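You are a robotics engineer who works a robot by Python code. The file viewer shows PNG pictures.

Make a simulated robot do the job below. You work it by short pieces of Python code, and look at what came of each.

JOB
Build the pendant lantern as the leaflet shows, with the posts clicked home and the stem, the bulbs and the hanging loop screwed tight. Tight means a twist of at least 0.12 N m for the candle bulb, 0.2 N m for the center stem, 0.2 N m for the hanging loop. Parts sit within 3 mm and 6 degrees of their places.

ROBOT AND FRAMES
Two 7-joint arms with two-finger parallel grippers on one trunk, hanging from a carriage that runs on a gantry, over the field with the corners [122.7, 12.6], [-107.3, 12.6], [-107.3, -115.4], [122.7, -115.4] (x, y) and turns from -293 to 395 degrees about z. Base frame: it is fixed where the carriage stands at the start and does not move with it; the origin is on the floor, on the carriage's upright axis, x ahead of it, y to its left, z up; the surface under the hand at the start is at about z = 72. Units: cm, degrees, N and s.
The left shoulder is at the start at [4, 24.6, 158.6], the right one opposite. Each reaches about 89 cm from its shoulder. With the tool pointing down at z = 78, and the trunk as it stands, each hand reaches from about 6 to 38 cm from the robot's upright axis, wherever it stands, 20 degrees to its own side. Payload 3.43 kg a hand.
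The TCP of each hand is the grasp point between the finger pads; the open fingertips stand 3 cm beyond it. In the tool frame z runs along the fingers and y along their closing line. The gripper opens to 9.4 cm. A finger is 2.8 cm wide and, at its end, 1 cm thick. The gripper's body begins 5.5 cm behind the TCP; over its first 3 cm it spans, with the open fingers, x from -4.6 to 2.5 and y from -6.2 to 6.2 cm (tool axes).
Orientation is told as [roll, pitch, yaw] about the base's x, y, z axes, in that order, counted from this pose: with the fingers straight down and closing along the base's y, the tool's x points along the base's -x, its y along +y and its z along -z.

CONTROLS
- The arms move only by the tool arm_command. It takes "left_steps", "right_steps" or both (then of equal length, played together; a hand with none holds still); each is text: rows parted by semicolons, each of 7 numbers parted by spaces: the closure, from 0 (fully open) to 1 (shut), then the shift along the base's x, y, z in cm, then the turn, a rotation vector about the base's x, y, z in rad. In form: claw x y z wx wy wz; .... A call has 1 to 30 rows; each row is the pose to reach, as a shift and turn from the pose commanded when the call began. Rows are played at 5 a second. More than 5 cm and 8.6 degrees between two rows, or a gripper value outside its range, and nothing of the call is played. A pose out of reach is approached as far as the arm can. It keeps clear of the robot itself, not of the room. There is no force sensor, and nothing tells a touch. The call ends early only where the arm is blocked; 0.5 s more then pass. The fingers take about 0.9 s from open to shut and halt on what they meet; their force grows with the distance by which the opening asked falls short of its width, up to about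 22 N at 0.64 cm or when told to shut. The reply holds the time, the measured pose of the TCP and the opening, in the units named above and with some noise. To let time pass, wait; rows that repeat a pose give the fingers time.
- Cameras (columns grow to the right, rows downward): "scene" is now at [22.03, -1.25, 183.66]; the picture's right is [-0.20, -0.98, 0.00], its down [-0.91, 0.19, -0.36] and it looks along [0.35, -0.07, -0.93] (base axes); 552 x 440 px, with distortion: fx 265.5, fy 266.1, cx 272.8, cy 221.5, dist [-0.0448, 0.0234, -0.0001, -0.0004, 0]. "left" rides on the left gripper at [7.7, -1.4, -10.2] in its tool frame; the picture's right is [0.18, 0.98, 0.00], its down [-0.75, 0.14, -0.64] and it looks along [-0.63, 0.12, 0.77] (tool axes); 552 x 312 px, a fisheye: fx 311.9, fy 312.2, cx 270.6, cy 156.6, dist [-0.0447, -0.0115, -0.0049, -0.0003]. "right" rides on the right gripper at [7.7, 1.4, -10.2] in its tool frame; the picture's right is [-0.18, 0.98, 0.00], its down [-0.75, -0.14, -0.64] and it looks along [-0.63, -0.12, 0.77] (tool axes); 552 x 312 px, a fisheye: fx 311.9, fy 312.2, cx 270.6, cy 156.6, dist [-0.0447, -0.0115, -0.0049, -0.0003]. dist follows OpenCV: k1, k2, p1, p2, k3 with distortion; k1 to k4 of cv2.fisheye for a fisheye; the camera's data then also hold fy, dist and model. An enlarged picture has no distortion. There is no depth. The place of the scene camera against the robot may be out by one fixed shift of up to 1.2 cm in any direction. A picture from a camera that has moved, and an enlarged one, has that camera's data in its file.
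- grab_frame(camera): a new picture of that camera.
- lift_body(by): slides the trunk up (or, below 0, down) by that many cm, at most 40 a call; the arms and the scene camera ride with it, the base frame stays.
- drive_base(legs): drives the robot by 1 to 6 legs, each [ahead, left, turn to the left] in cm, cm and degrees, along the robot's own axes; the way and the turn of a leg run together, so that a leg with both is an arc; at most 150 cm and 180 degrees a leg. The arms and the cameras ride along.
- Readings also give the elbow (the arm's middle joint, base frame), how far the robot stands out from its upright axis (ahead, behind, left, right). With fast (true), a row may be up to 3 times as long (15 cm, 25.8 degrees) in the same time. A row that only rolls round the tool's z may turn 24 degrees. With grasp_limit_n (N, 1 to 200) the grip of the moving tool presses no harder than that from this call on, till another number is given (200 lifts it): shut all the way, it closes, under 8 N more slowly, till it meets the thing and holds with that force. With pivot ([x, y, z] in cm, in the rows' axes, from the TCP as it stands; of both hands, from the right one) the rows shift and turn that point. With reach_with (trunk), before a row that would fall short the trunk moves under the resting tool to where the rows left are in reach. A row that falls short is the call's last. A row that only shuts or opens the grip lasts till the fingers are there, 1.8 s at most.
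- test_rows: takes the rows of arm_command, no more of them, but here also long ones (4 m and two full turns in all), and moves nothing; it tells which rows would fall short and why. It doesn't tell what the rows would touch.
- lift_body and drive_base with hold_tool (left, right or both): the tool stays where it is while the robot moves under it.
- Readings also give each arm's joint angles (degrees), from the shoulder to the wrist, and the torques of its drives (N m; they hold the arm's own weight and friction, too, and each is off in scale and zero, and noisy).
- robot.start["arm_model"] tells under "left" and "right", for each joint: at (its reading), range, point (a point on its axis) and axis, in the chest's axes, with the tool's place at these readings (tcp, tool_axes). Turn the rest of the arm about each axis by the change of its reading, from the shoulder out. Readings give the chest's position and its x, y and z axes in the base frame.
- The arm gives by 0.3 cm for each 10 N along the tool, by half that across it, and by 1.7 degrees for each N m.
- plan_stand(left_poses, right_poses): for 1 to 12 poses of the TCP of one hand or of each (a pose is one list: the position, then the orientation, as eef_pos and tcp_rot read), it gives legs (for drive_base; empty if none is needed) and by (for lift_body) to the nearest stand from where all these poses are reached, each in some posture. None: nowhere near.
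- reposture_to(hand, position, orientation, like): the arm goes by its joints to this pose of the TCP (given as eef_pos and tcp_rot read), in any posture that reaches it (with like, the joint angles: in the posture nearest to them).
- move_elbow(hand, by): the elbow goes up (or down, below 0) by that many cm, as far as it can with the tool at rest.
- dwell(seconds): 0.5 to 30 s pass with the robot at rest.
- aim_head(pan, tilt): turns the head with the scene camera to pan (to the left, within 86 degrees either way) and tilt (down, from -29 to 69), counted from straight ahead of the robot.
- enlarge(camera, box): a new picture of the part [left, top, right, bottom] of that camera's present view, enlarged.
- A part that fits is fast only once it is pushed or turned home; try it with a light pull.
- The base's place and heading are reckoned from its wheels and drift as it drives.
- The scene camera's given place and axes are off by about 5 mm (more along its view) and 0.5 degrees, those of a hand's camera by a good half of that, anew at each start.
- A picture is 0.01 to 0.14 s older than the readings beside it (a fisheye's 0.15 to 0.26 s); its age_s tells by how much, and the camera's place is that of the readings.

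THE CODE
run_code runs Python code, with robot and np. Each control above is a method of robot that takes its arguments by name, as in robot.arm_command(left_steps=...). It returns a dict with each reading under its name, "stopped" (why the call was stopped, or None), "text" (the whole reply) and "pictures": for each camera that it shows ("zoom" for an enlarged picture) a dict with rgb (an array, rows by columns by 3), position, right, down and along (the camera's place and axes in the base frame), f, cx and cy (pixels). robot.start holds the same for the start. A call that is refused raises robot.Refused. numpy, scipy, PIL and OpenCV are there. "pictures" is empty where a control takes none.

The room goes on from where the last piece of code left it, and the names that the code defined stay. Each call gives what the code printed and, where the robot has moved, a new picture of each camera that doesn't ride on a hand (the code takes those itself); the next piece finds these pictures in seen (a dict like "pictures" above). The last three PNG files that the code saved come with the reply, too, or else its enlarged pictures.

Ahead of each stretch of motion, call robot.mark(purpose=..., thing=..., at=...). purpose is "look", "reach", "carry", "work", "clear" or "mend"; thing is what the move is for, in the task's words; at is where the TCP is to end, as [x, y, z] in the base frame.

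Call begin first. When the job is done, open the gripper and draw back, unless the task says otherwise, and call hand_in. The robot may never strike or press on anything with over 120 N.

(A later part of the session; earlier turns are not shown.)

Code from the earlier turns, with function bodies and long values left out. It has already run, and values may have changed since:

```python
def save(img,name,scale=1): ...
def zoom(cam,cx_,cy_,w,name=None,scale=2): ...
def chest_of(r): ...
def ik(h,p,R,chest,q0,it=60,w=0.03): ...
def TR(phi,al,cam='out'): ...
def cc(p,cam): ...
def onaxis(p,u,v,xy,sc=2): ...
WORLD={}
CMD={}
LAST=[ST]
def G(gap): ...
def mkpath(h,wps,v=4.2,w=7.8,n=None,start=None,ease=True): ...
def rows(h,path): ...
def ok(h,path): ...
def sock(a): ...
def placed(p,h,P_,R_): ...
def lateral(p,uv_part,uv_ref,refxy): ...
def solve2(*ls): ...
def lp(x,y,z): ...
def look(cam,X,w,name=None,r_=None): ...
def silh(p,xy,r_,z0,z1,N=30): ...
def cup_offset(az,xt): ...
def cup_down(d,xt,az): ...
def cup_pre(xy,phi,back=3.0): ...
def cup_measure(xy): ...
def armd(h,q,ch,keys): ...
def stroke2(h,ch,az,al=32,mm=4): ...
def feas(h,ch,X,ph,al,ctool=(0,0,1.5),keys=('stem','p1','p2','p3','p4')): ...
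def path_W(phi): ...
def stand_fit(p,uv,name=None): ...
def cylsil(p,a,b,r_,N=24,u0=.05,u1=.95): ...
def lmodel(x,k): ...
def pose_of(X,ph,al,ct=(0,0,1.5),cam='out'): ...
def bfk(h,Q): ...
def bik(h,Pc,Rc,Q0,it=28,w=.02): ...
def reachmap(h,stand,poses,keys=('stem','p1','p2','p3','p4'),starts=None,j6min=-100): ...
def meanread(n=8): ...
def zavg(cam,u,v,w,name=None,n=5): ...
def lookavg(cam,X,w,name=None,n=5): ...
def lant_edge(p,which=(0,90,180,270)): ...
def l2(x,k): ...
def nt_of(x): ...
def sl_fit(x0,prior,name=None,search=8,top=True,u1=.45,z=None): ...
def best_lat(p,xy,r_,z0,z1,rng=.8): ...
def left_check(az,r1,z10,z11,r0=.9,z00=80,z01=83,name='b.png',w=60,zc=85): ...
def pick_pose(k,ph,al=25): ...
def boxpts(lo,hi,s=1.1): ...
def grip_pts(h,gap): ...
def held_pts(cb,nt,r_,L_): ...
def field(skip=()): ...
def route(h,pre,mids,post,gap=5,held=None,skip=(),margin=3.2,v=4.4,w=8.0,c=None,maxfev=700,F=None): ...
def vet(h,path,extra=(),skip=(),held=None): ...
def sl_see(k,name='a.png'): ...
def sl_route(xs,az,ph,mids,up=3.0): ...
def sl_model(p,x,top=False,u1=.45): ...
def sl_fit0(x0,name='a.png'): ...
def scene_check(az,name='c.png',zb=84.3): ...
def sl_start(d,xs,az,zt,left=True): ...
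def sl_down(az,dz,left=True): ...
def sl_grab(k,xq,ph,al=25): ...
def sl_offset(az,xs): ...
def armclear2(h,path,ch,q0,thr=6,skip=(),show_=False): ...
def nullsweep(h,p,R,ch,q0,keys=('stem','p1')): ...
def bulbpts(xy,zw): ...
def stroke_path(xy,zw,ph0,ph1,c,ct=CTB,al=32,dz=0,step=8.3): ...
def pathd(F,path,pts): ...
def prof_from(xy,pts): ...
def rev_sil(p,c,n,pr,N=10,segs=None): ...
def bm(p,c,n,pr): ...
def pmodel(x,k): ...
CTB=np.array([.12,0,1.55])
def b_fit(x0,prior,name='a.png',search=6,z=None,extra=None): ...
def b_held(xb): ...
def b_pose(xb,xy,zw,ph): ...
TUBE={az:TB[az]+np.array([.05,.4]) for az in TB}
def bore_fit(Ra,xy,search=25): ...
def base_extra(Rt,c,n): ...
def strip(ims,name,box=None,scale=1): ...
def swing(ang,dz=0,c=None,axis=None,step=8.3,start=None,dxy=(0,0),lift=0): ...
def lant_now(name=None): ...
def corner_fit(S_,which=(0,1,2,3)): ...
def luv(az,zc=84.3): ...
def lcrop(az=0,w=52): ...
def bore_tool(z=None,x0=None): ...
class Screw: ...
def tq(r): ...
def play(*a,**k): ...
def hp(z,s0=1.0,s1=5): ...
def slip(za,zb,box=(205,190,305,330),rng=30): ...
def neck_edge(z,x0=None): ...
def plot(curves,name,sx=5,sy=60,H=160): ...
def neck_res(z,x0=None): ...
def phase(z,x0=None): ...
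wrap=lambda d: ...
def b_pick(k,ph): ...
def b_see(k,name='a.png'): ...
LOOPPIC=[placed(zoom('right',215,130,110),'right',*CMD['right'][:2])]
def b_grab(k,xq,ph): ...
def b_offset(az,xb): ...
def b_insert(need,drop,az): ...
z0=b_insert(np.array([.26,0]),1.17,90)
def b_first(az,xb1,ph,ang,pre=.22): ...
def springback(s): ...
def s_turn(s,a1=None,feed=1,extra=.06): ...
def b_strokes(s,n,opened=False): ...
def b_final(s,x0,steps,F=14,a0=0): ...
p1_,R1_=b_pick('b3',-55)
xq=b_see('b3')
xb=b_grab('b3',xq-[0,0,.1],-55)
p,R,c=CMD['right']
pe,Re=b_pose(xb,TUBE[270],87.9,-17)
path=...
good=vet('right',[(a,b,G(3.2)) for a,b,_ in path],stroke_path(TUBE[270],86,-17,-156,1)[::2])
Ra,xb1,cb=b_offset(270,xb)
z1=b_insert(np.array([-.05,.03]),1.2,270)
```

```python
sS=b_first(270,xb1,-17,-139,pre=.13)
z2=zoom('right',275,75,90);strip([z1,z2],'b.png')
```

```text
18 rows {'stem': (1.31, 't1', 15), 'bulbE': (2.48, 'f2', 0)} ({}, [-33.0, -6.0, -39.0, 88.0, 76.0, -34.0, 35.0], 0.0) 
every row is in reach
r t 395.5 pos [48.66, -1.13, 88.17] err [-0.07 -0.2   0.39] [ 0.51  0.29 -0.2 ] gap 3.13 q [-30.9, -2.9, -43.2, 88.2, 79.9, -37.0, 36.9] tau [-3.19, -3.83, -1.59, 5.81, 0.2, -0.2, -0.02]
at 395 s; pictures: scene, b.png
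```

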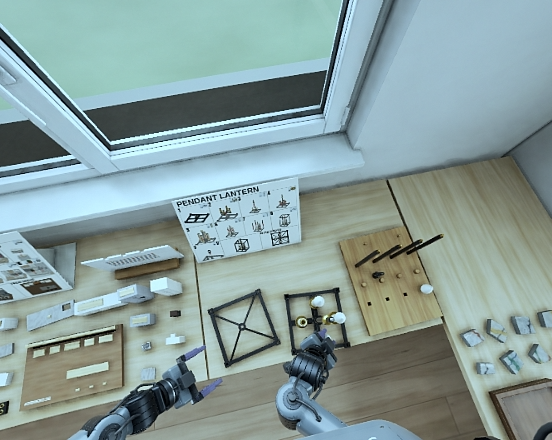

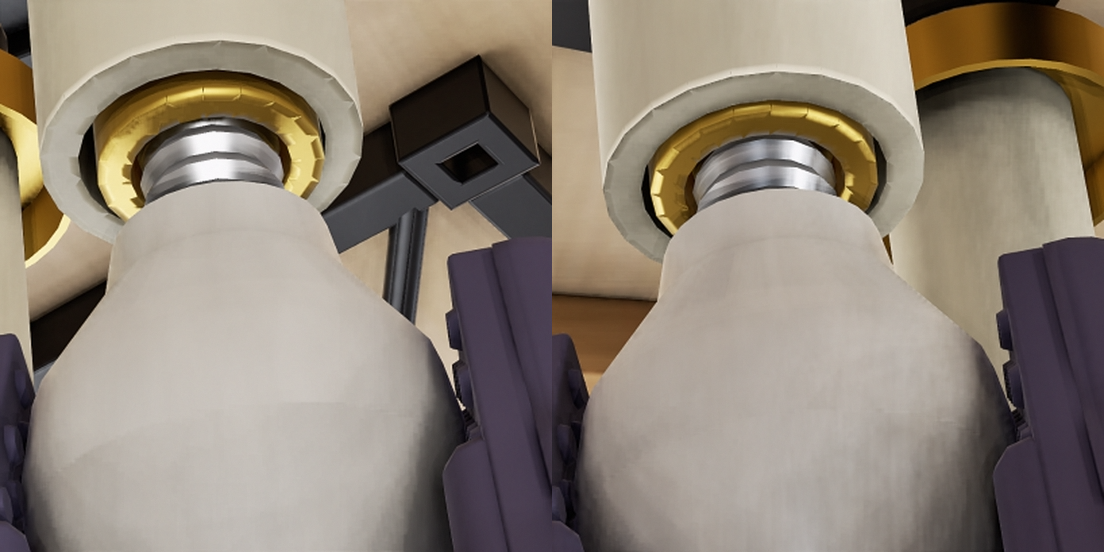

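```python
m,dr,Ra=springback(sS)
print(phase(z1,xb1),phase(z2,xb1))
```

```text
r t 396.2 pos [48.68, -1.25, 88.05] err [-0.05 -0.32  0.27] [ 0.43  0.26 -0.25] gap 4.55 q [-30.9, -2.9, -43.2, 87.9, 79.7, -37.0, 37.2] tau [-3.19, -3.25, -1.65, 7.24, 0.47, 0.34, -0.03]
hand moved, by picture [-0.02 -0.14 -0.17] 0.7 by readings [ 0.02 -0.12 -0.12]
(6.4, 1.6) (0.8, 0.1)
at 396 s; pictures: scene, a.png
```

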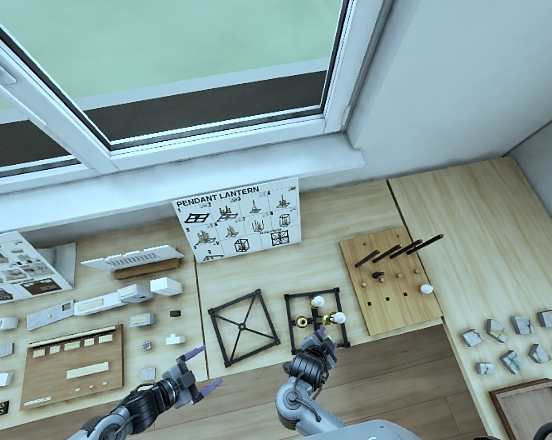

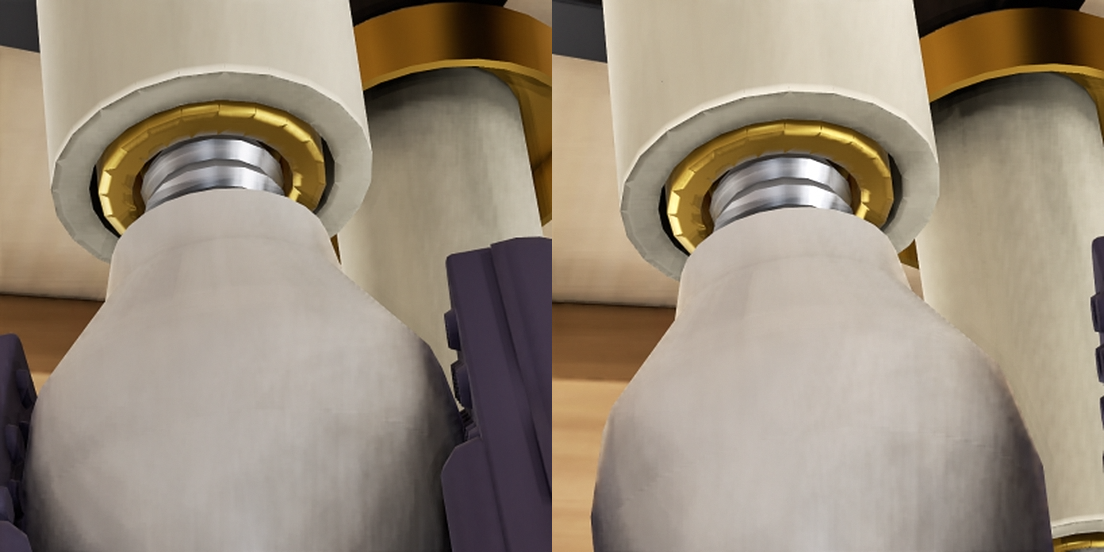

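```python
sS.dxy=np.array([0,.12])
ims,rs=b_strokes(sS,3,opened=True)
strip(rs,'a.png',(90,20,370,280));Sc=lant_now();print(np.round([v for v in corner_fit(Sc,(0,1,3)).values()],2),[lp(*d,0)[:2].round(2) for d in((9.5,9.5),(-9.5,9.5),(9.5,-9.5))])
```

```text
end 278 ([-2.72, -3.85, -2.07, 6.18, 0.18, -0.09, 0.05], [-0.12, -0.38, 0.2], 3.21, [-34, -7, -37, 89, 75, -32, 34])
end 417 ([-2.76, -3.6, -2.06, 6.72, 0.0, 0.14, -0.01], [-0.14, -0.35, 0.13], 3.19, [-34, -7, -37, 89, 75, -32, 34])
end 556 ([-2.43, -3.0, -1.63, 6.49, 0.25, 0.42, 0.02], [-0.2, -0.49, 0.17], 3.17, [-34, -7, -37, 88, 76, -32, 34])
[[60.01 13.27]
 [41.   15.02]
 [58.28 -5.74]] [array([59.97, 13.2 ]), array([41.06, 14.97]), array([58.2 , -5.71])]
at 425 s; pictures: scene, a.png
```

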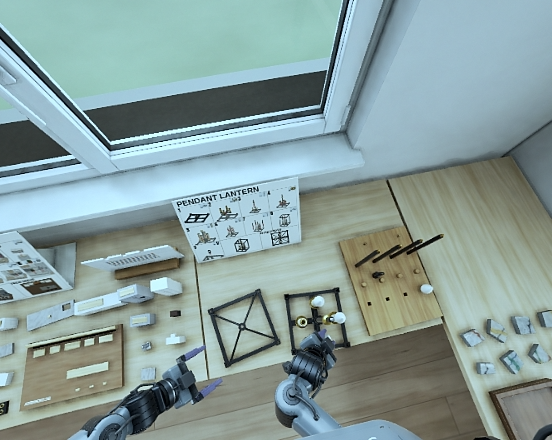

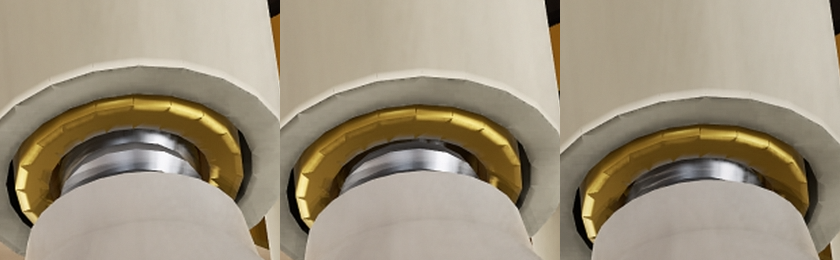

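```python
sS.dxy=np.array([0,.05])
ims,rs=b_strokes(sS,3)
i2,r2=b_final(sS,xb1,(-118,-126))
strip(rs+r2,'a.png',(90,20,370,280))
```

```text
end 695 ([-3.13, -3.87, -1.66, 5.47, 0.39, 0.03, 0.05], [-0.05, -0.43, 0.17], 3.21, [-34, -7, -37, 88, 75, -32, 35])
end 834 ([-3.77, -3.92, -2.54, 6.42, 0.19, -0.13, -0.04], [-0.12, -0.31, 0.18], 3.21, [-34, -7, -37, 88, 75, -32, 35])
end 973 ([-2.52, -3.91, -1.48, 6.22, 0.01, 0.3, -0.13], [-0.16, -0.3, 0.31], 3.18, [-33, -7, -37, 88, 75, -32, 35])
([-0.39, 5.44, 1.87, 7.72, -0.03, 0.53, -0.02], [-0.19, -0.17, 0.05], 3.2, [-18, 49, -54, 104, -14, -22, 5]) (3.7, 0.2)
-118 1091 ([-4.13, -3.18, -2.56, 7.14, -0.03, 0.47, 0.26], [-0.05, -0.11, 0.16], 3.17, [-38, 0, -40, 92, 64, -29, 27]) (-5.6, 0.2)
-126 1099 ([-3.06, -3.99, -2.3, 7.11, 0.17, 0.5, 0.26], [-0.08, -0.27, 0.17], 3.16, [-37, -3, -38, 91, 67, -29, 29]) (4.3, 1.4)
at 466 s; pictures: scene, a.png
```

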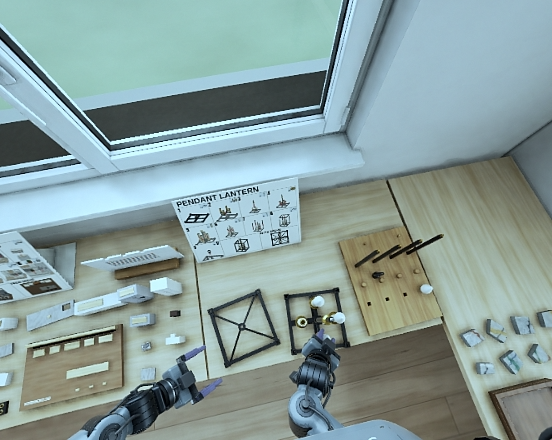

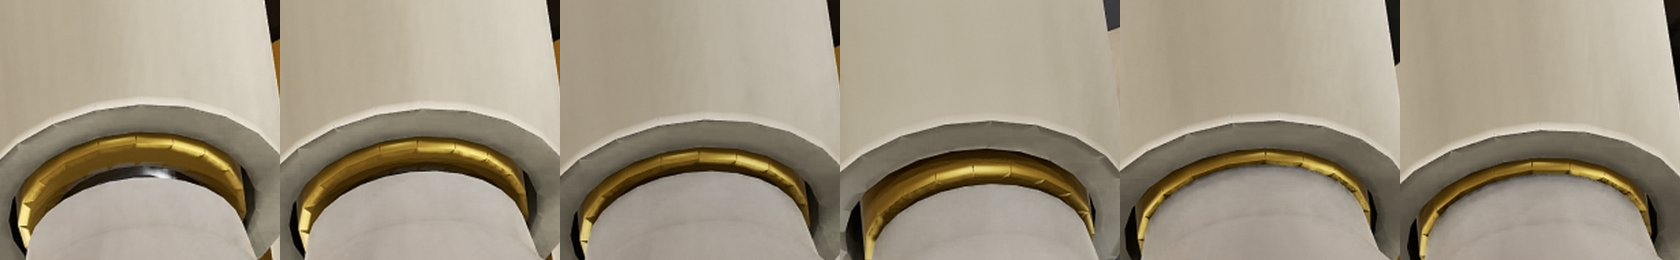

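```python
robot.mark(purpose='clear',thing='candle bulb',at=list(CMD['right'][0]))
p,R,c=CMD['right'];r=play(right=[(p,R,G(4.6))],quiet=True)
WORLD['bulbS']=bulbpts(sock(270),85.95)
p1_,R1_=b_pick('b4',-105)
path=route('right',[(p-R[:,2]*4.5+[0,0,.8],R,G(4.8))],[(55,-6,92,-125,25),(76,-2,87,-110,28)],[(p1_-R1_[:,2]*2.5+[0,0,2.5],R1_,G(5.0))],maxfev=500,margin=3)
good=vet('right',path,[(p1_,R1_,0)])
pe,Re=b_pose(xb1,TUBE[180],87.9,-108)
ch0=chest_of(LAST[0]);a0=armclear2('right',path+[(p1_,R1_,1)],ch0,LAST[0]['right_joint angles']);print(a0)
for alm in(20,32):
    car=mkpath('right',[(p1_+[0,0,4],R1_,1),((62,-4.5,90),TR(-105,alm),1),((48,-6,93),TR(-105,alm),1),((43,-1,92.5),TR(-107,30),1),(pe+[0,0,1.2],Re,1),(pe,Re,1)],start=(p1_,R1_,1))
    a=armclear2('right',car,ch0,a0[1]);print(alm,a)
    for i in range(2):
        a=armclear2('right',stroke_path(sock(180),86,-108,-262,1),ch0,a[1]);print(a)
        a=armclear2('right',stroke_path(sock(180),86,-262,-108,1),ch0,a[1]);print(a)
    print(ok('right',path+[(p1_,R1_,1)]+car+stroke_path(sock(180),86,-108,-262,1)))
```

```text
mids [[51.4, -2.9, 95.8, -136.9, 30.8], [75.3, -4.4, 91.9, -120.6, 33.9]] short 0.0
15 rows {'tS': (2.32, 't2', 0), 'stem': (1.74, 't1', 2), 'slS': (2.39, 't2', 0), 'bulbS': (0.12, 't2', 0), 'b4': (1.45, 't2', 14)} ({}, [-28.0, 54.0, -32.0, 68.0, 9.0, -2.0, 73.0], 0.0) 
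every row is in reach
({}, [-17.0, 45.0, -35.0, 51.0, 6.0, 5.0, 68.0], 0.0, 9)
20 ({}, [-29.0, 8.0, -50.0, 96.0, 59.0, -34.0, 13.0], 0.0, 18)
({'stem': (2.1, 19)}, [-5.0, 0.0, -39.0, 76.0, 53.0, -106.0, 155.0], 14.88, 0)
({'stem': (0.7, 19)}, [39.0, 19.0, -129.0, 97.0, -9.0, -84.0, 150.0], 0.0, 9)
({'stem': (0.9, 0)}, [-6.0, 0.0, -37.0, 77.0, 49.0, -106.0, 158.0], 0.0, 9)
({'stem': (0.7, 19)}, [39.0, 19.0, -129.0, 97.0, -9.0, -84.0, 150.0], 0.0, 9)
right hand would fall short: row 23, 24, 25, 26, 27, 28, 29, 30 (row 23: the arm would meet the robot's body; short by 0.1 cm and 10.0 degrees; another posture of the arm reaches the last pose; with reach_with the robot looks for a place from which the rows are in reach)
32 ({}, [-33.0, 4.0, -43.0, 96.0, 54.0, -31.0, 9.0], 0.0, 17)
({'stem': (2.1, 19)}, [-5.0, 0.0, -39.0, 76.0, 53.0, -106.0, 155.0], 14.88, 0)
({'stem': (0.7, 19)}, [39.0, 19.0, -129.0, 97.0, -9.0, -84.0, 150.0], 0.0, 9)
({'stem': (0.9, 0)}, [-6.0, 0.0, -37.0, 77.0, 49.0, -106.0, 158.0], 0.0, 9)
({'stem': (0.7, 19)}, [39.0, 19.0, -129.0, 97.0, -9.0, -84.0, 150.0], 0.0, 9)
right hand would fall short: row 23, 24, 25, 26, 27, 28, 29, 30 (row 23: the arm would meet the robot's body; short by 0.1 cm and 10.0 degrees; another posture of the arm reaches the last pose; with reach_with the robot looks for a place from which the rows are in reach)
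at 467 s; pictures: scene
```

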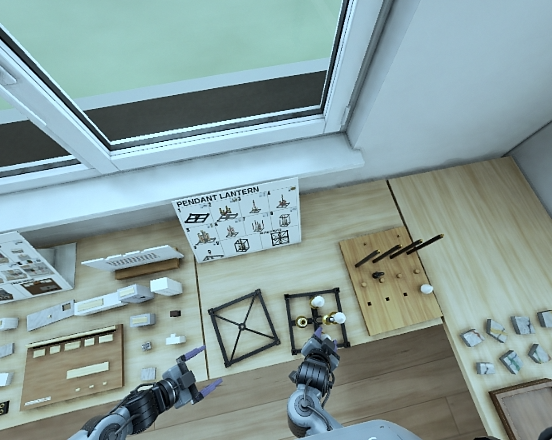

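```python
q0=LAST[0]['right_joint angles'];res=[];F=field(('b4',));gp=grip_pts('right',4.8)
def qtrace(h,path,ch,q):
    out=[]
    for p_,R_,c_ in path:
        q,e,m,_=ik(h,p_,R_,ch,q,it=10,w=.004);out.append(q)
    return np.array(out)
for php in(-75,-105):
  p1_,R1_=b_pick('b4',php)
  for y,alo in((-5,25),(-9,42),(-16,42)):
    out=mkpath('right',[(p-R[:,2]*5+[0,0,1],R,G(4.8)),((55,y-2,91),TR(-115,alo),None),((76,y,86),TR(php,alo),None),(p1_-R1_[:,2]*2.5+[0,0,2.5],R1_,None),(p1_,R1_,None)],v=4.4)
    qa=qtrace('right',out,ch0,q0)[-1]
    for alm in(0,15):
        car=mkpath('right',[(p1_+[0,0,4],R1_,1),((64,-3,90),TR(-100,alm),1),((48,-5.5,93),TR(-105,alm+5),1),((43,-1,92.5),TR(-107,25),1),(pe+[0,0,1.2],Re,1),(pe,Re,1)],start=(p1_,R1_,1))
        qb=qtrace('right',car,ch0,qa)[-1];sp=stroke_path(sock(180),86,-108,-200,1);Q=qtrace('right',sp,ch0,qb)
        print(php,y,alo,alm,len(out),len(car),qa.round(),qb.round(),'j2',Q[::2,1].round(),'j5',Q[::2,4].round())
print('left')
ql=LAST[0]['left_joint angles'];pl,Rl=pose_of(np.r_[sock(180),86.5],252,32,CTB)
pal=mkpath('left',[(pl-Rl[:,2]*6,Rl,G(4.6)),(pl,Rl,G(4.6))]);a=armclear2('left',pal,ch0,ql);print(a)
for i in range(2):
    a=armclear2('left',stroke_path(sock(180),86,252,97,1),ch0,a[1]);print(a)
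    a=armclear2('left',stroke_path(sock(180),86,97,252,1),ch0,a[1]);print(a)
print(ok('left',pal+stroke_path(sock(180),86,252,97,1)))
```

```text
-75 -5 25 0 17 19 [ -8.  45. -37.  34.  -9.  29.  39.] [  31.   20. -131.   95.   61.  -83.   85.] j2 [18. 16. 13. 11. 10.  9.] j5 [60. 63. 64. 64. 62. 58.]
-75 -5 25 15 17 18 [ -8.  45. -37.  34.  -9.  29.  39.] [-31.   7. -48.  96.  57. -33.  12.] j2 [  4.  -2.  -9. -13. -13. -13.] j5 [58. 70. 78. 84. 84. 84.]
-75 -9 42 0 18 19 [ -6.  46. -47.  35.  -1.  29.  48.] [  32.   20. -131.   96.   60.  -83.   86.] j2 [18. 16. 14. 12. 10.  9.] j5 [59. 62. 63. 63. 61. 58.]
-75 -9 42 15 18 18 [ -6.  46. -47.  35.  -1.  29.  48.] [-26.  11. -55.  95.  62. -37.  16.] j2 [  8.  -1.  -9. -13. -13. -13.] j5 [62. 71. 78. 84. 84. 84.]
-75 -16 42 0 20 19 [ -5.  47. -53.  35.   4.  29.  54.] [  32.   20. -132.   96.   58.  -84.   88.] j2 [18. 16. 14. 12. 11.  9.] j5 [57. 59. 60. 61. 60. 57.]
-75 -16 42 15 20 18 [ -5.  47. -53.  35.   4.  29.  54.] [-24.  12. -57.  95.  63. -39.  18.] j2 [  9.  -1.  -9. -13. -13. -13.] j5 [64. 72. 78. 84. 84. 84.]
-105 -5 25 0 17 18 [-19.  43. -25.  51.   2.   5.  61.] [  31.   20. -131.   95.   61.  -83.   85.] j2 [18. 16. 13. 12. 10.  9.] j5 [60. 63. 64. 64. 62. 58.]
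-105 -5 25 15 17 17 [-19.  43. -25.  51.   2.   5.  61.] [-30.   8. -49.  96.  58. -34.  13.] j2 [  5.  -2.  -9. -13. -13. -13.] j5 [59. 70. 78. 84. 84. 84.]
-105 -9 42 0 18 18 [-17.  45. -33.  51.   6.   5.  67.] [  32.   20. -131.   96.   60.  -83.   86.] j2 [18. 16. 14. 12. 10.  9.] j5 [60. 62. 63. 63. 61. 58.]
-105 -9 42 15 18 17 [-17.  45. -33.  51.   6.   5.  67.] [-27.  10. -53.  95.  61. -37.  16.] j2 [  7.  -1.  -9. -13. -13. -13.] j5 [62. 71. 78. 84. 84. 84.]
-105 -16 42 0 20 18 [-15.  47. -40.  51.   9.   4.  72.] [  32.   20. -131.   96.   60.  -83.   86.] j2 [18. 16. 14. 12. 10.  9.] j5 [59. 62. 63. 63. 61. 58.]
-105 -16 42 15 20 17 [-15.  47. -40.  51.   9.   4.  72.] [-25.  12. -57.  95.  63. -38.  18.] j2 [  9.  -1.  -9. -13. -13. -13.] j5 [63. 71. 78. 84. 84. 84.]
left
({}, [-16.0, -2.0, -67.0, 77.0, 48.0, -34.0, 4.0], 0.0, 11)
({}, [36.0, -13.0, -85.0, 34.0, -74.0, -18.0, -39.0], 3.03, 0)
({}, [-12.0, 0.0, -73.0, 76.0, 49.0, -38.0, 10.0], 0.0, 2)
({}, [37.0, -13.0, -89.0, 35.0, -74.0, -14.0, -37.0], 3.06, 0)
({}, [-11.0, 1.0, -74.0, 76.0, 49.0, -39.0, 12.0], 0.0, 2)
left hand would fall short: row 7, 8, 9, 10, 11, 12, 13, 14, 15, 16, 17, 18 (row 7: the arm would meet the other arm; short by 2.9 cm and 6.0 degrees; another posture of the arm reaches the last pose; with reach_with the robot looks for a place from which the rows are in reach)
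at 467 s; pictures: scene
```

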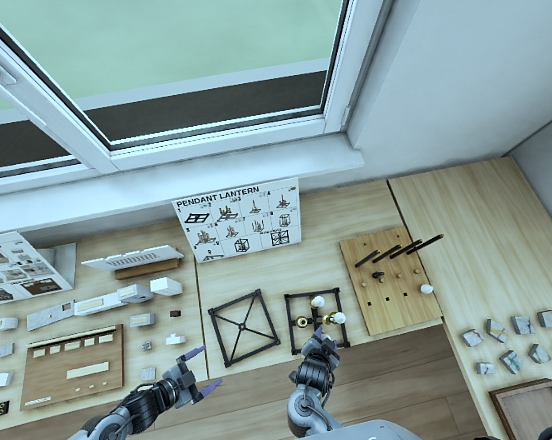

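```python
p1_,R1_=b_pick('b4',-100)
path=mkpath('right',[(p-R[:,2]*5.5+[0,0,.8],R,G(4.8)),((51,-6.5,94),TR(-128,28),None),((72,-3,89),TR(-108,28),None),(p1_-R1_[:,2]*2.5+[0,0,2.5],R1_,G(5))],v=4.4)
good=vet('right',path,[(p1_,R1_,0)]);d=pathd(field(),[(a-[0,.4,0],b,c_) for a,b,c_ in path],gp);print(d.round(1))
assert good and d[2:-2].min()>1.4
robot.mark(purpose='reach',thing='candle bulb',at=list(p1_))
play(right=path)
xq=b_see('b4')
pl,Rl=pose_of(np.r_[sock(180),86.5],252,32,CTB);pal=mkpath('left',[(pl-Rl[:,2]*6,Rl,G(4.6)),(pl,Rl,G(4.6))])
print(len(pal),robot.test_rows(left_steps=rows('left',pal[::2]+stroke_path(sock(180),86,252,97,1)))['text'])
```

```text
15 rows {'tS': (2.42, 't2', 0), 'stem': (1.67, 't1', 0), 'bulbS': (0.02, 't2', 0), 'b4': (0.91, 't2', 13)} ({}, [-30.0, 51.0, -24.0, 66.0, 4.0, 2.0, 63.0], 0.0) 
every row is in reach
[ 0.5  2.1  1.9  2.4  3.9  5.6  6.7  9.  11.9 10.8  9.5  7.5  3.6  1.1  1.6]
r t 471.0 pos [91.78, 4.76, 82.21] err [ 0.   -0.14  0.19] [-0.36  0.84 -0.13] gap 4.97 q [-31.0, 51.0, -21.7, 67.0, 2.2, 2.4, 63.0] tau [-1.18, 10.0, 4.46, 1.84, 0.78, 0.35, -0.07]
fit [92.124, 6.911, 76.021] med 0.47 n 138
vs scene [0.04 0.59]
11 every row is in reach
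at 471 s; pictures: scene, a.png
```

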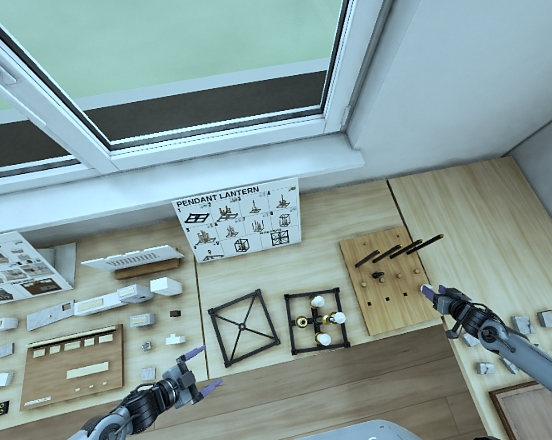

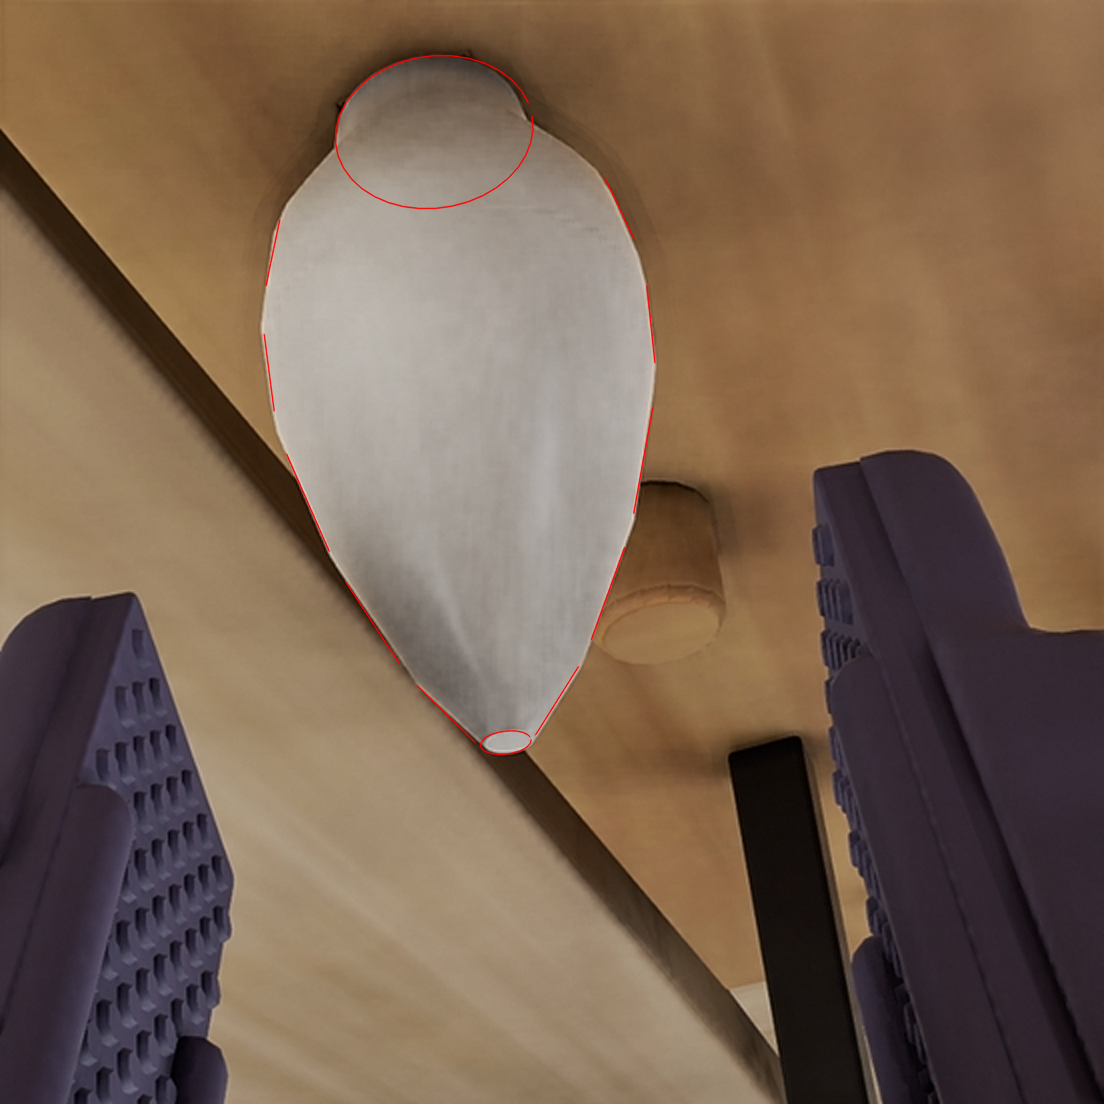

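```python
xb=b_grab('b4',xq-[0,0,.05],-100)
p,R,c=CMD['right'];pe,Re=b_pose(xb,TUBE[180],87.9,-110);hb=b_held(xb);F=field();gph=np.r_[grip_pts('right',3.2),hb]
ch0=chest_of(LAST[0]);q0=LAST[0]['right_joint angles'];CAR={}
for alm,y in((0,-4),(0,-6.5),(-8,-5),(6,-6),(20,-7)):
    car=mkpath('right',[(p+[0,0,1.2],R,1),(p+[0,0,3],R,1),((66,y+1,90),TR(-102,alm+3),1),((49,y-1,94.5),TR(-105,alm+5),1),((42.5,-.5,93),TR(-108,25),1),(pe+[0,0,1.2],Re,1),(pe,Re,1)],v=4.4);CAR[alm,y]=car
    a=armclear2('right',car,ch0,q0);a2=armclear2('right',stroke_path(sock(180),86.7,-110,-210,1),ch0,a[1])
    print(alm,y,len(car),pathd(F,car[3:-3],gph).min().round(1),a,a2,robot.test_rows(right_steps=rows('right',car+stroke_path(TUBE[180],86.7,-110,-210,1)[1::2]))['text'][:160])
```

```text
r t 473.4 pos [91.93, 6.11, 77.51] err [-0.07 -0.09  0.16] [-0.12  0.45 -0.04] gap 3.18 q [-18.6, 43.3, -26.2, 49.7, -0.1, 8.9, 57.4] tau [-0.05, 9.78, 3.65, 1.62, 0.76, 0.15, -0.1]
fit [0.191, 0.066, 1.303, 28.79, 0.981] med 0.35 n 60
0 -4 17 2.3 ({'stem': (5.1, 16)}, [27.0, 24.0, -123.0, 97.0, 58.0, -80.0, 82.0], 0.0, 8) ({'stem': (3.5, 12)}, [7.0, 9.0, -73.0, 77.0, 50.0, -109.0, 137.0], 0.0, 6) every row is in reach
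0 -6.5 18 2.6 ({'stem': (5.4, 17)}, [-23.0, 13.0, -58.0, 96.0, 62.0, -43.0, 21.0], 0.0, 5) ({'stem': (4.0, 9)}, [14.0, -6.0, -85.0, 47.0, 84.0, -114.0, 76.0], 19.21, 0) every row is in reach
-8 -5 19 2.5 ({'stem': (1.7, 18)}, [36.0, 24.0, -126.0, 101.0, 19.0, -83.0, 121.0], 0.0, 18) ({'stem': (2.6, 0)}, [3.0, 10.0, -67.0, 80.0, 34.0, -107.0, 149.0], 0.0, 8) every row is in reach
6 -6 17 2.4 ({'stem': (5.5, 16)}, [-26.0, 11.0, -53.0, 96.0, 60.0, -40.0, 18.0], 0.0, 14) ({'stem': (4.0, 9)}, [14.0, -6.0, -85.0, 47.0, 84.0, -114.0, 76.0], 19.21, 0) every row is in reach
20 -7 18 2.6 ({'stem': (5.7, 17)}, [-33.0, 4.0, -42.0, 97.0, 53.0, -34.0, 10.0], 0.0, 13) ({'stem': (4.0, 9)}, [14.0, -6.0, -85.0, 47.0, 84.0, -114.0, 76.0], 19.21, 0) right hand would fall short: row 21, 22, 23, 24 (row 21: the arm would meet the robot's body; short by 0.1 cm and 8.0 degrees; another posture of the arm reache
at 473 s; pictures: scene, a.png
```

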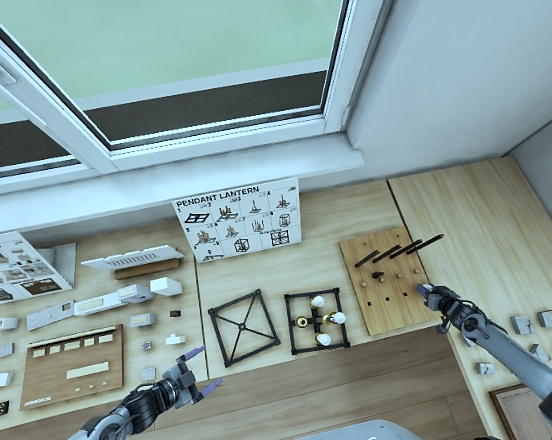

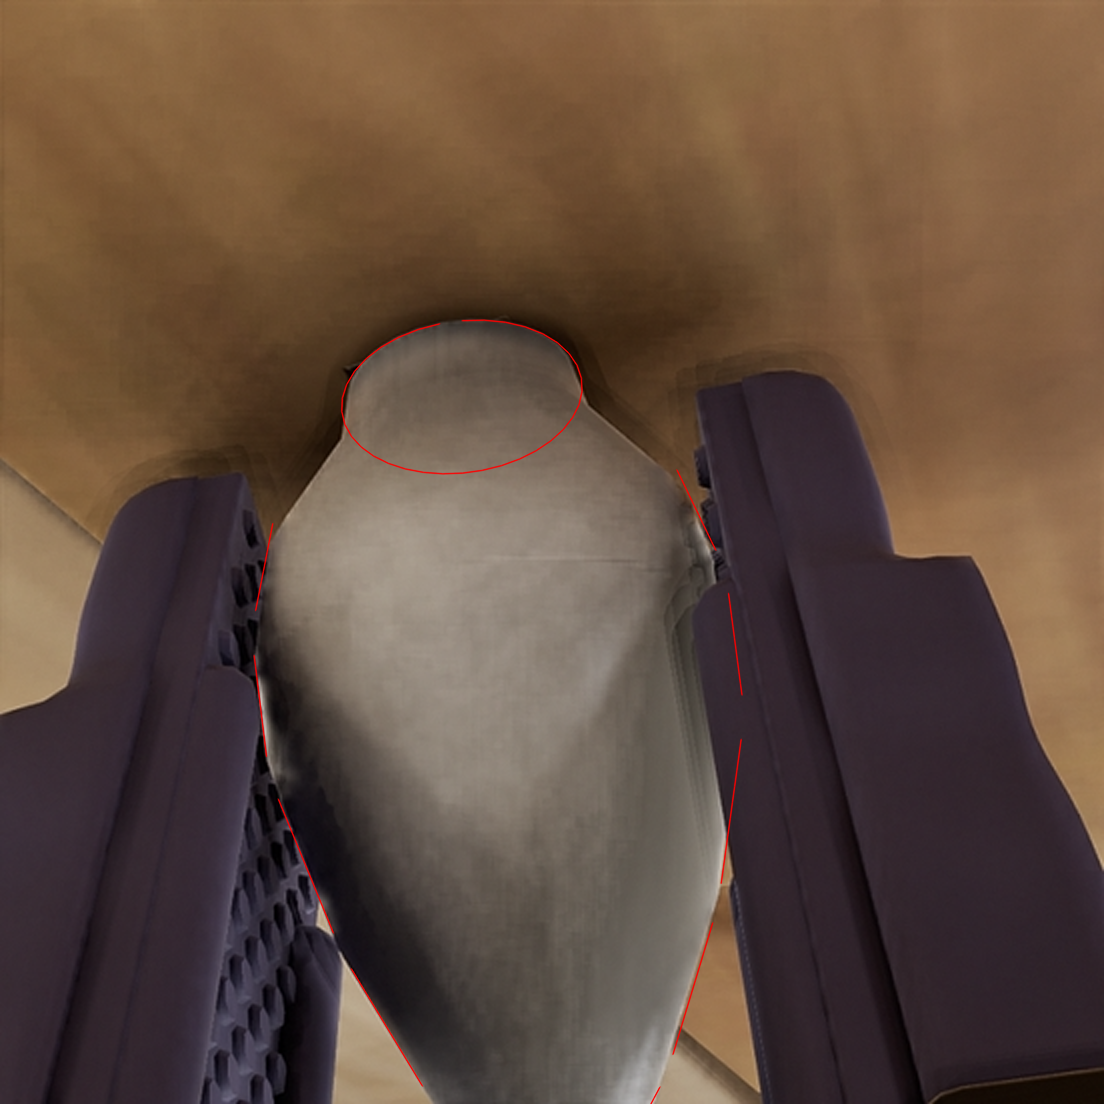

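```python
xb=b_fit(np.array([.08,.02,1.55,31.4,0]),[.15,.05,.15,.2,.2],None,4)
pe,Re=b_pose(xb,TUBE[180]+[0,.15],87.9,-110)
car=mkpath('right',[(p+[0,0,1.2],R,1),(p+[0,0,3],R,1),((66,-3,90),TR(-102,3),1),((49,-5.2,94.5),TR(-105,5),1),((42.5,-.5,93),TR(-108,25),1),(pe+[0,0,1.2],Re,1),(pe,Re,1)],v=4.2)
a=armclear2('right',car,ch0,q0);t=robot.test_rows(right_steps=rows('right',car+stroke_path(TUBE[180],86.7,-110,-190,1)[1::2]))['text'];print(len(car),a,t,pathd(F,car,gph).round(1))
assert 'every row' in t and a[0]['stem'][0]>2.5
robot.mark(purpose='carry',thing='candle bulb',at=list(pe+[0,0,-1.1]))
play(right=car)
Ra,xb1,cb=b_offset(180,xb)
Lz=cc(look('left',np.r_[sock(180),86],60,'b.png'),'left')
print(armclear2('right',stroke_path(sock(180),86.7,-110,-190,1),chest_of(LAST[0]),LAST[0]['right_joint angles']))
```

```text
fit [0.094, 0.032, 1.444, 31.375, 0.57] med 0.47 n 62
18 ({'stem': (5.9, 17)}, [31.0, 20.0, -131.0, 95.0, 60.0, -84.0, 88.0], 0.0, 7) every row is in reach [0.4 3.8 5.6 6.7 7.6 8.5 9.3 9.7 6.7 5.2 4.7 2.1 2.7 2.2 2.6 3.  1.1 0.6]
r t 477.8 pos [43.49, 4.97, 89.22] err [-0.23 -0.14  0.04] [ 0.16  0.64 -0.37] gap 3.19 q [29.5, 19.3, -129.6, 94.4, 65.9, -82.4, 81.2] tau [3.03, -0.02, 2.68, 7.19, 0.56, 0.17, -0.11]
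fit [0.115, 0.043, 1.446, 31.199, 0.126] med 0.31 n 40
fit [44.089, 5.701, 83.5] med 0.72 n 48
fit [44.017, 5.556, 83.644, 43.966, 5.605] med 0.3 n 119
belly [43.9   5.74 87.89] up [ 0.01 -0.01  1.  ] 
need by size [ 0.14 -0.2 ] z 83.64 | by height [ 0.14 -0.2 ] z 83.63
({'stem': (4.0, 10)}, [12.0, 10.0, -88.0, 78.0, 55.0, -108.0, 125.0], 0.0, 7)
at 478 s; pictures: scene, a.png, b.png
```

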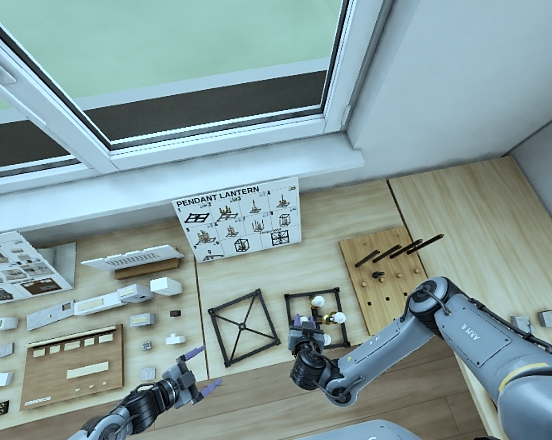

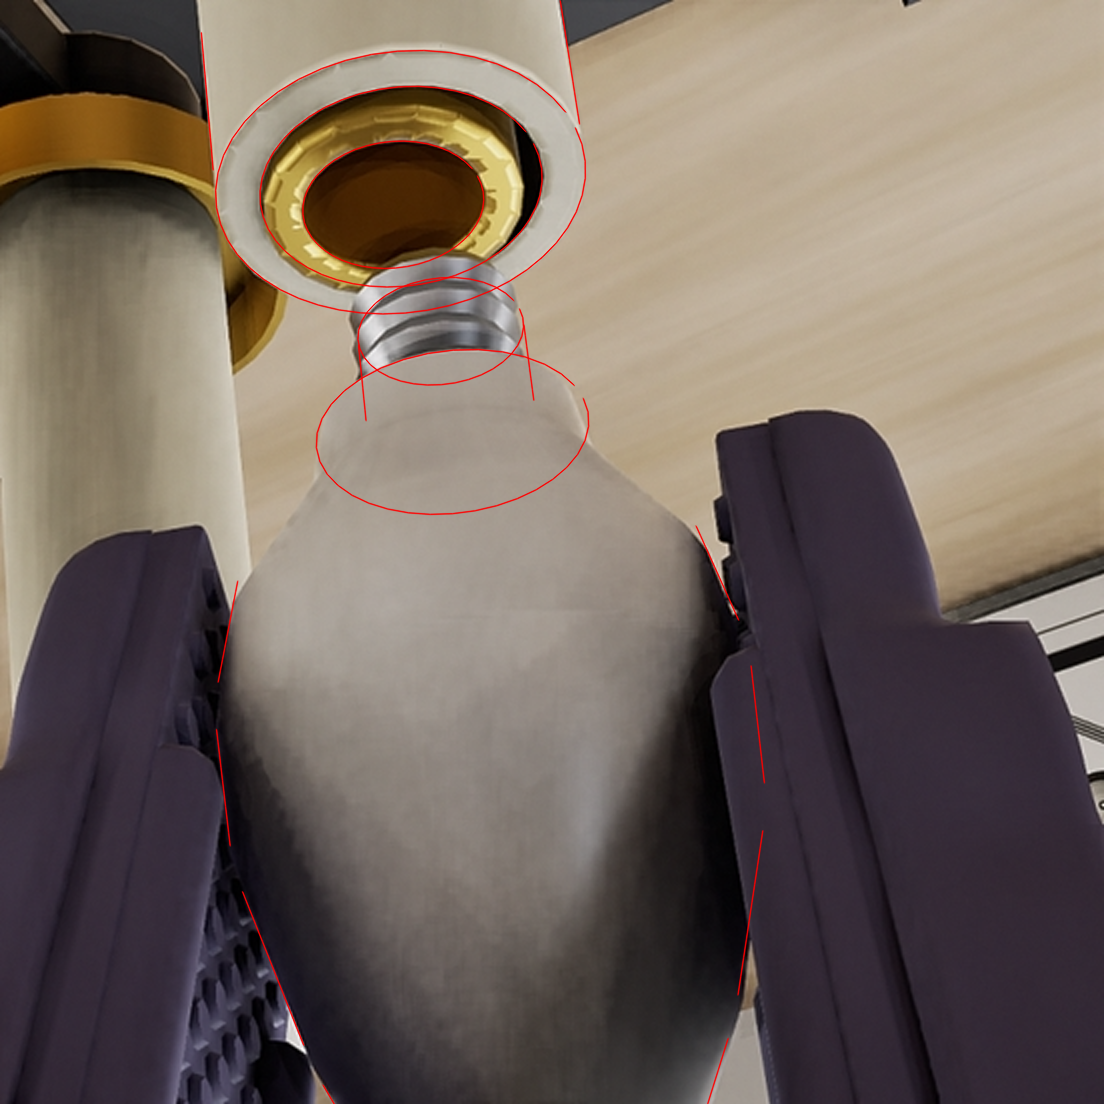

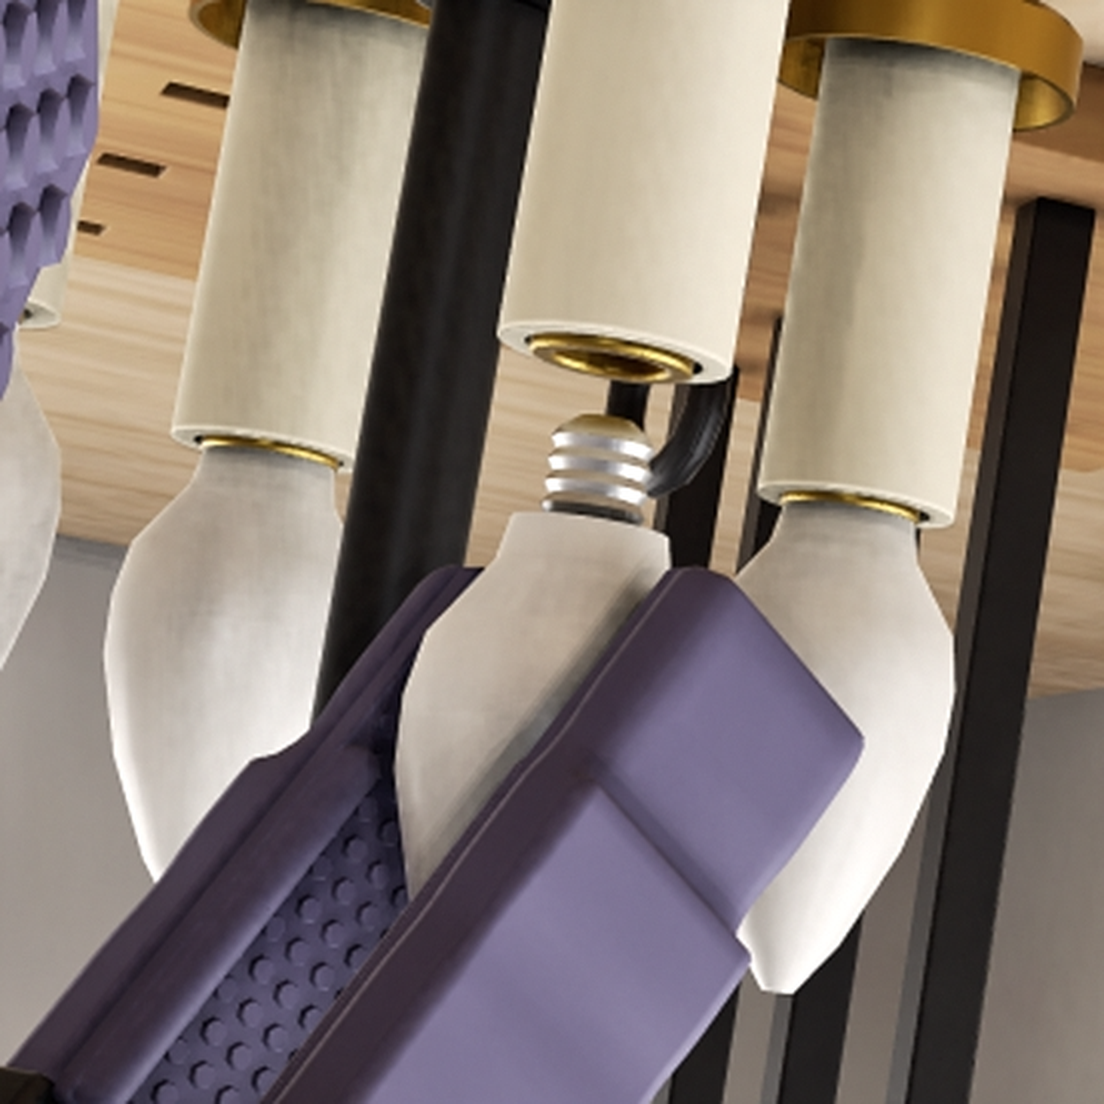

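```python
l1=lateral(Ra,(436,320),(394,204),TUBE[180]);l2_=lateral(Lz,(600,465),(612,358),sock(180));need=-solve2(l1,l2_);print(l1,l2_,'need',need)
gap=onaxis(Lz,590,525,sock(180))[2]-onaxis(Lz,612,358,sock(180))[2];print('neck gap',gap)
assert np.linalg.norm(need-[.17,-.12])<.12
z1=b_insert(need,gap-.74,180)
```

```text
(array([-0.89,  0.45]), np.float64(0.18676812644223084)) (array([-0.27,  0.96]), np.float64(0.051823127273020034)) need [0.21 0.01]
neck gap 1.8618805862630694
Traceback (most recent call last):
  File "code192", line 3, in <module>
    assert np.linalg.norm(need-[.17,-.12])<.12
           ^^^^^^^^^^^^^^^^^^^^^^^^^^^^^^^^^^^
AssertionError
at 478 s; pictures: none, as the robot has not moved
```

```python
z1=b_insert(np.array([.2,-.02]),1.12,180)
```

```text
r t 478.9 pos [43.75, 4.88, 88.15] err [-0.17 -0.21  0.24] [ 0.04  0.59 -0.32] gap 3.22 q [26.7, 20.5, -126.2, 92.5, 63.0, -79.6, 81.4] tau [3.19, 0.24, 2.47, 6.7, 0.41, 0.18, -0.04]
at 479 s; pictures: scene, b.png, a.png
```

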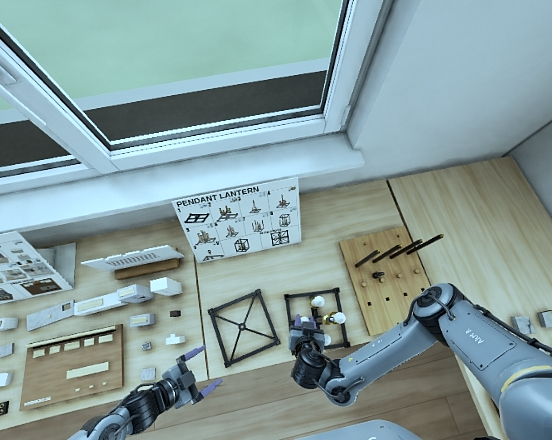

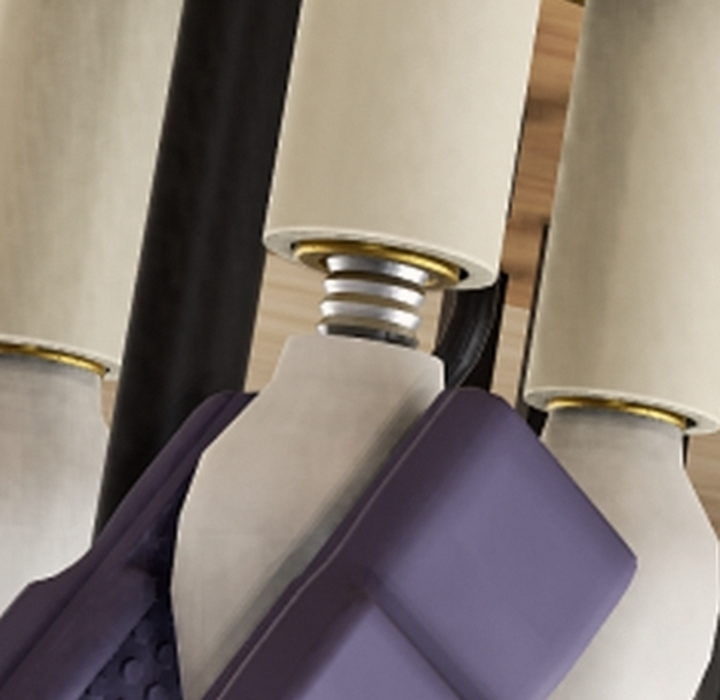

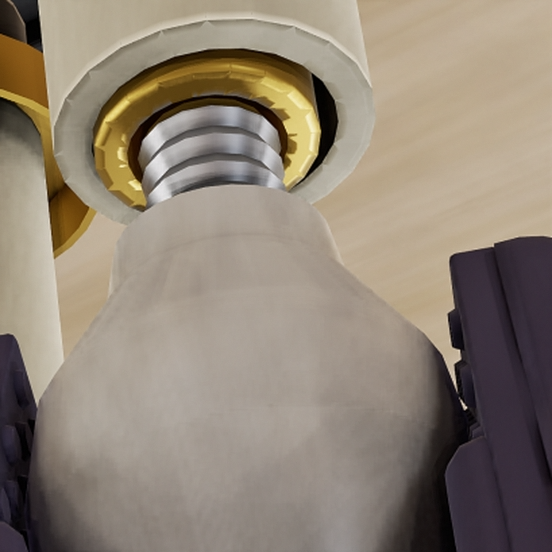

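```python
p,R,c=CMD['right'];r=play(right=[(p-[0,0,.22],R,1)])
save(lcrop(180)['rgb'][130:480,100:460],'b.png',2);z1=zoom('right',275,75,90);save(z1['rgb'],'a.png')
```

```text
r t 479.3 pos [43.76, 4.88, 88.14] err [-0.16 -0.21  0.45] [ 0.19  0.72 -0.22] gap 3.21 q [26.6, 20.5, -126.1, 92.4, 63.0, -79.4, 81.5] tau [1.7, 0.64, 1.8, 4.35, 0.18, -0.27, 0.01]
at 479 s; pictures: scene, b.png, a.png
```

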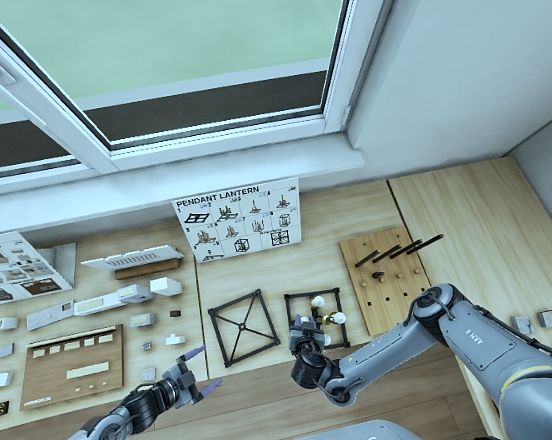

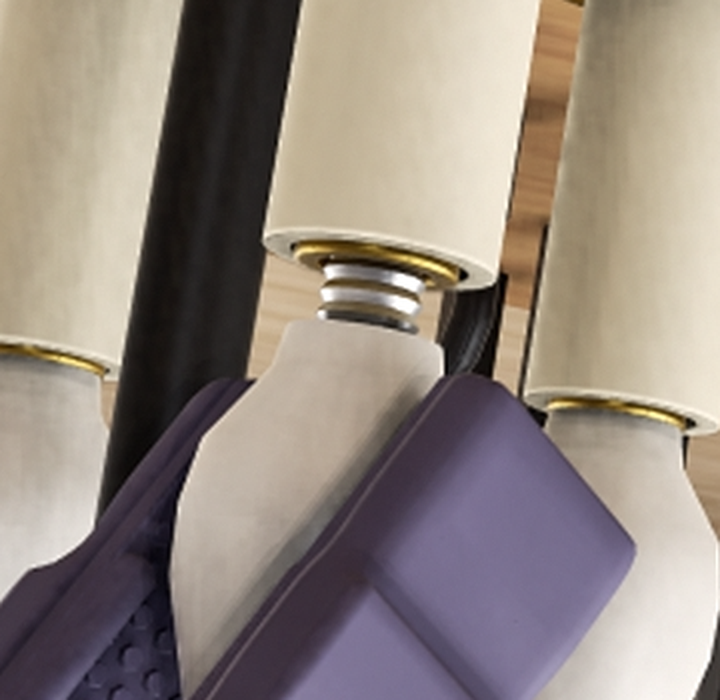

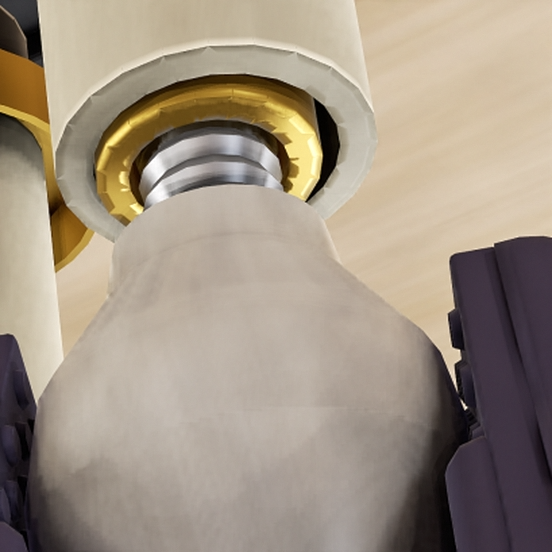

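```python
L0=lcrop(180);sW=b_first(180,xb1,-110,-70,pre=.2)
z2=zoom('right',275,75,90);strip([z1,z2],'a.png');strip([L0,lcrop(180)],'b.png',(140,130,420,480),2)
```

```text
9 rows {'stem': (1.51, 'f2', 1)} ({}, [15.0, 10.0, -95.0, 76.0, 64.0, -105.0, 113.0], 0.0) 
every row is in reach
r t 481.5 pos [43.42, 5.41, 87.94] err [-0.13 -0.2   0.23] [ 0.14  0.07 -0.28] gap 3.17 q [15.6, 10.2, -97.1, 76.4, 66.5, -106.5, 113.1] tau [3.15, -2.55, 2.18, 6.05, 0.37, 0.37, 0.0]
at 482 s; pictures: scene, a.png, b.png
```

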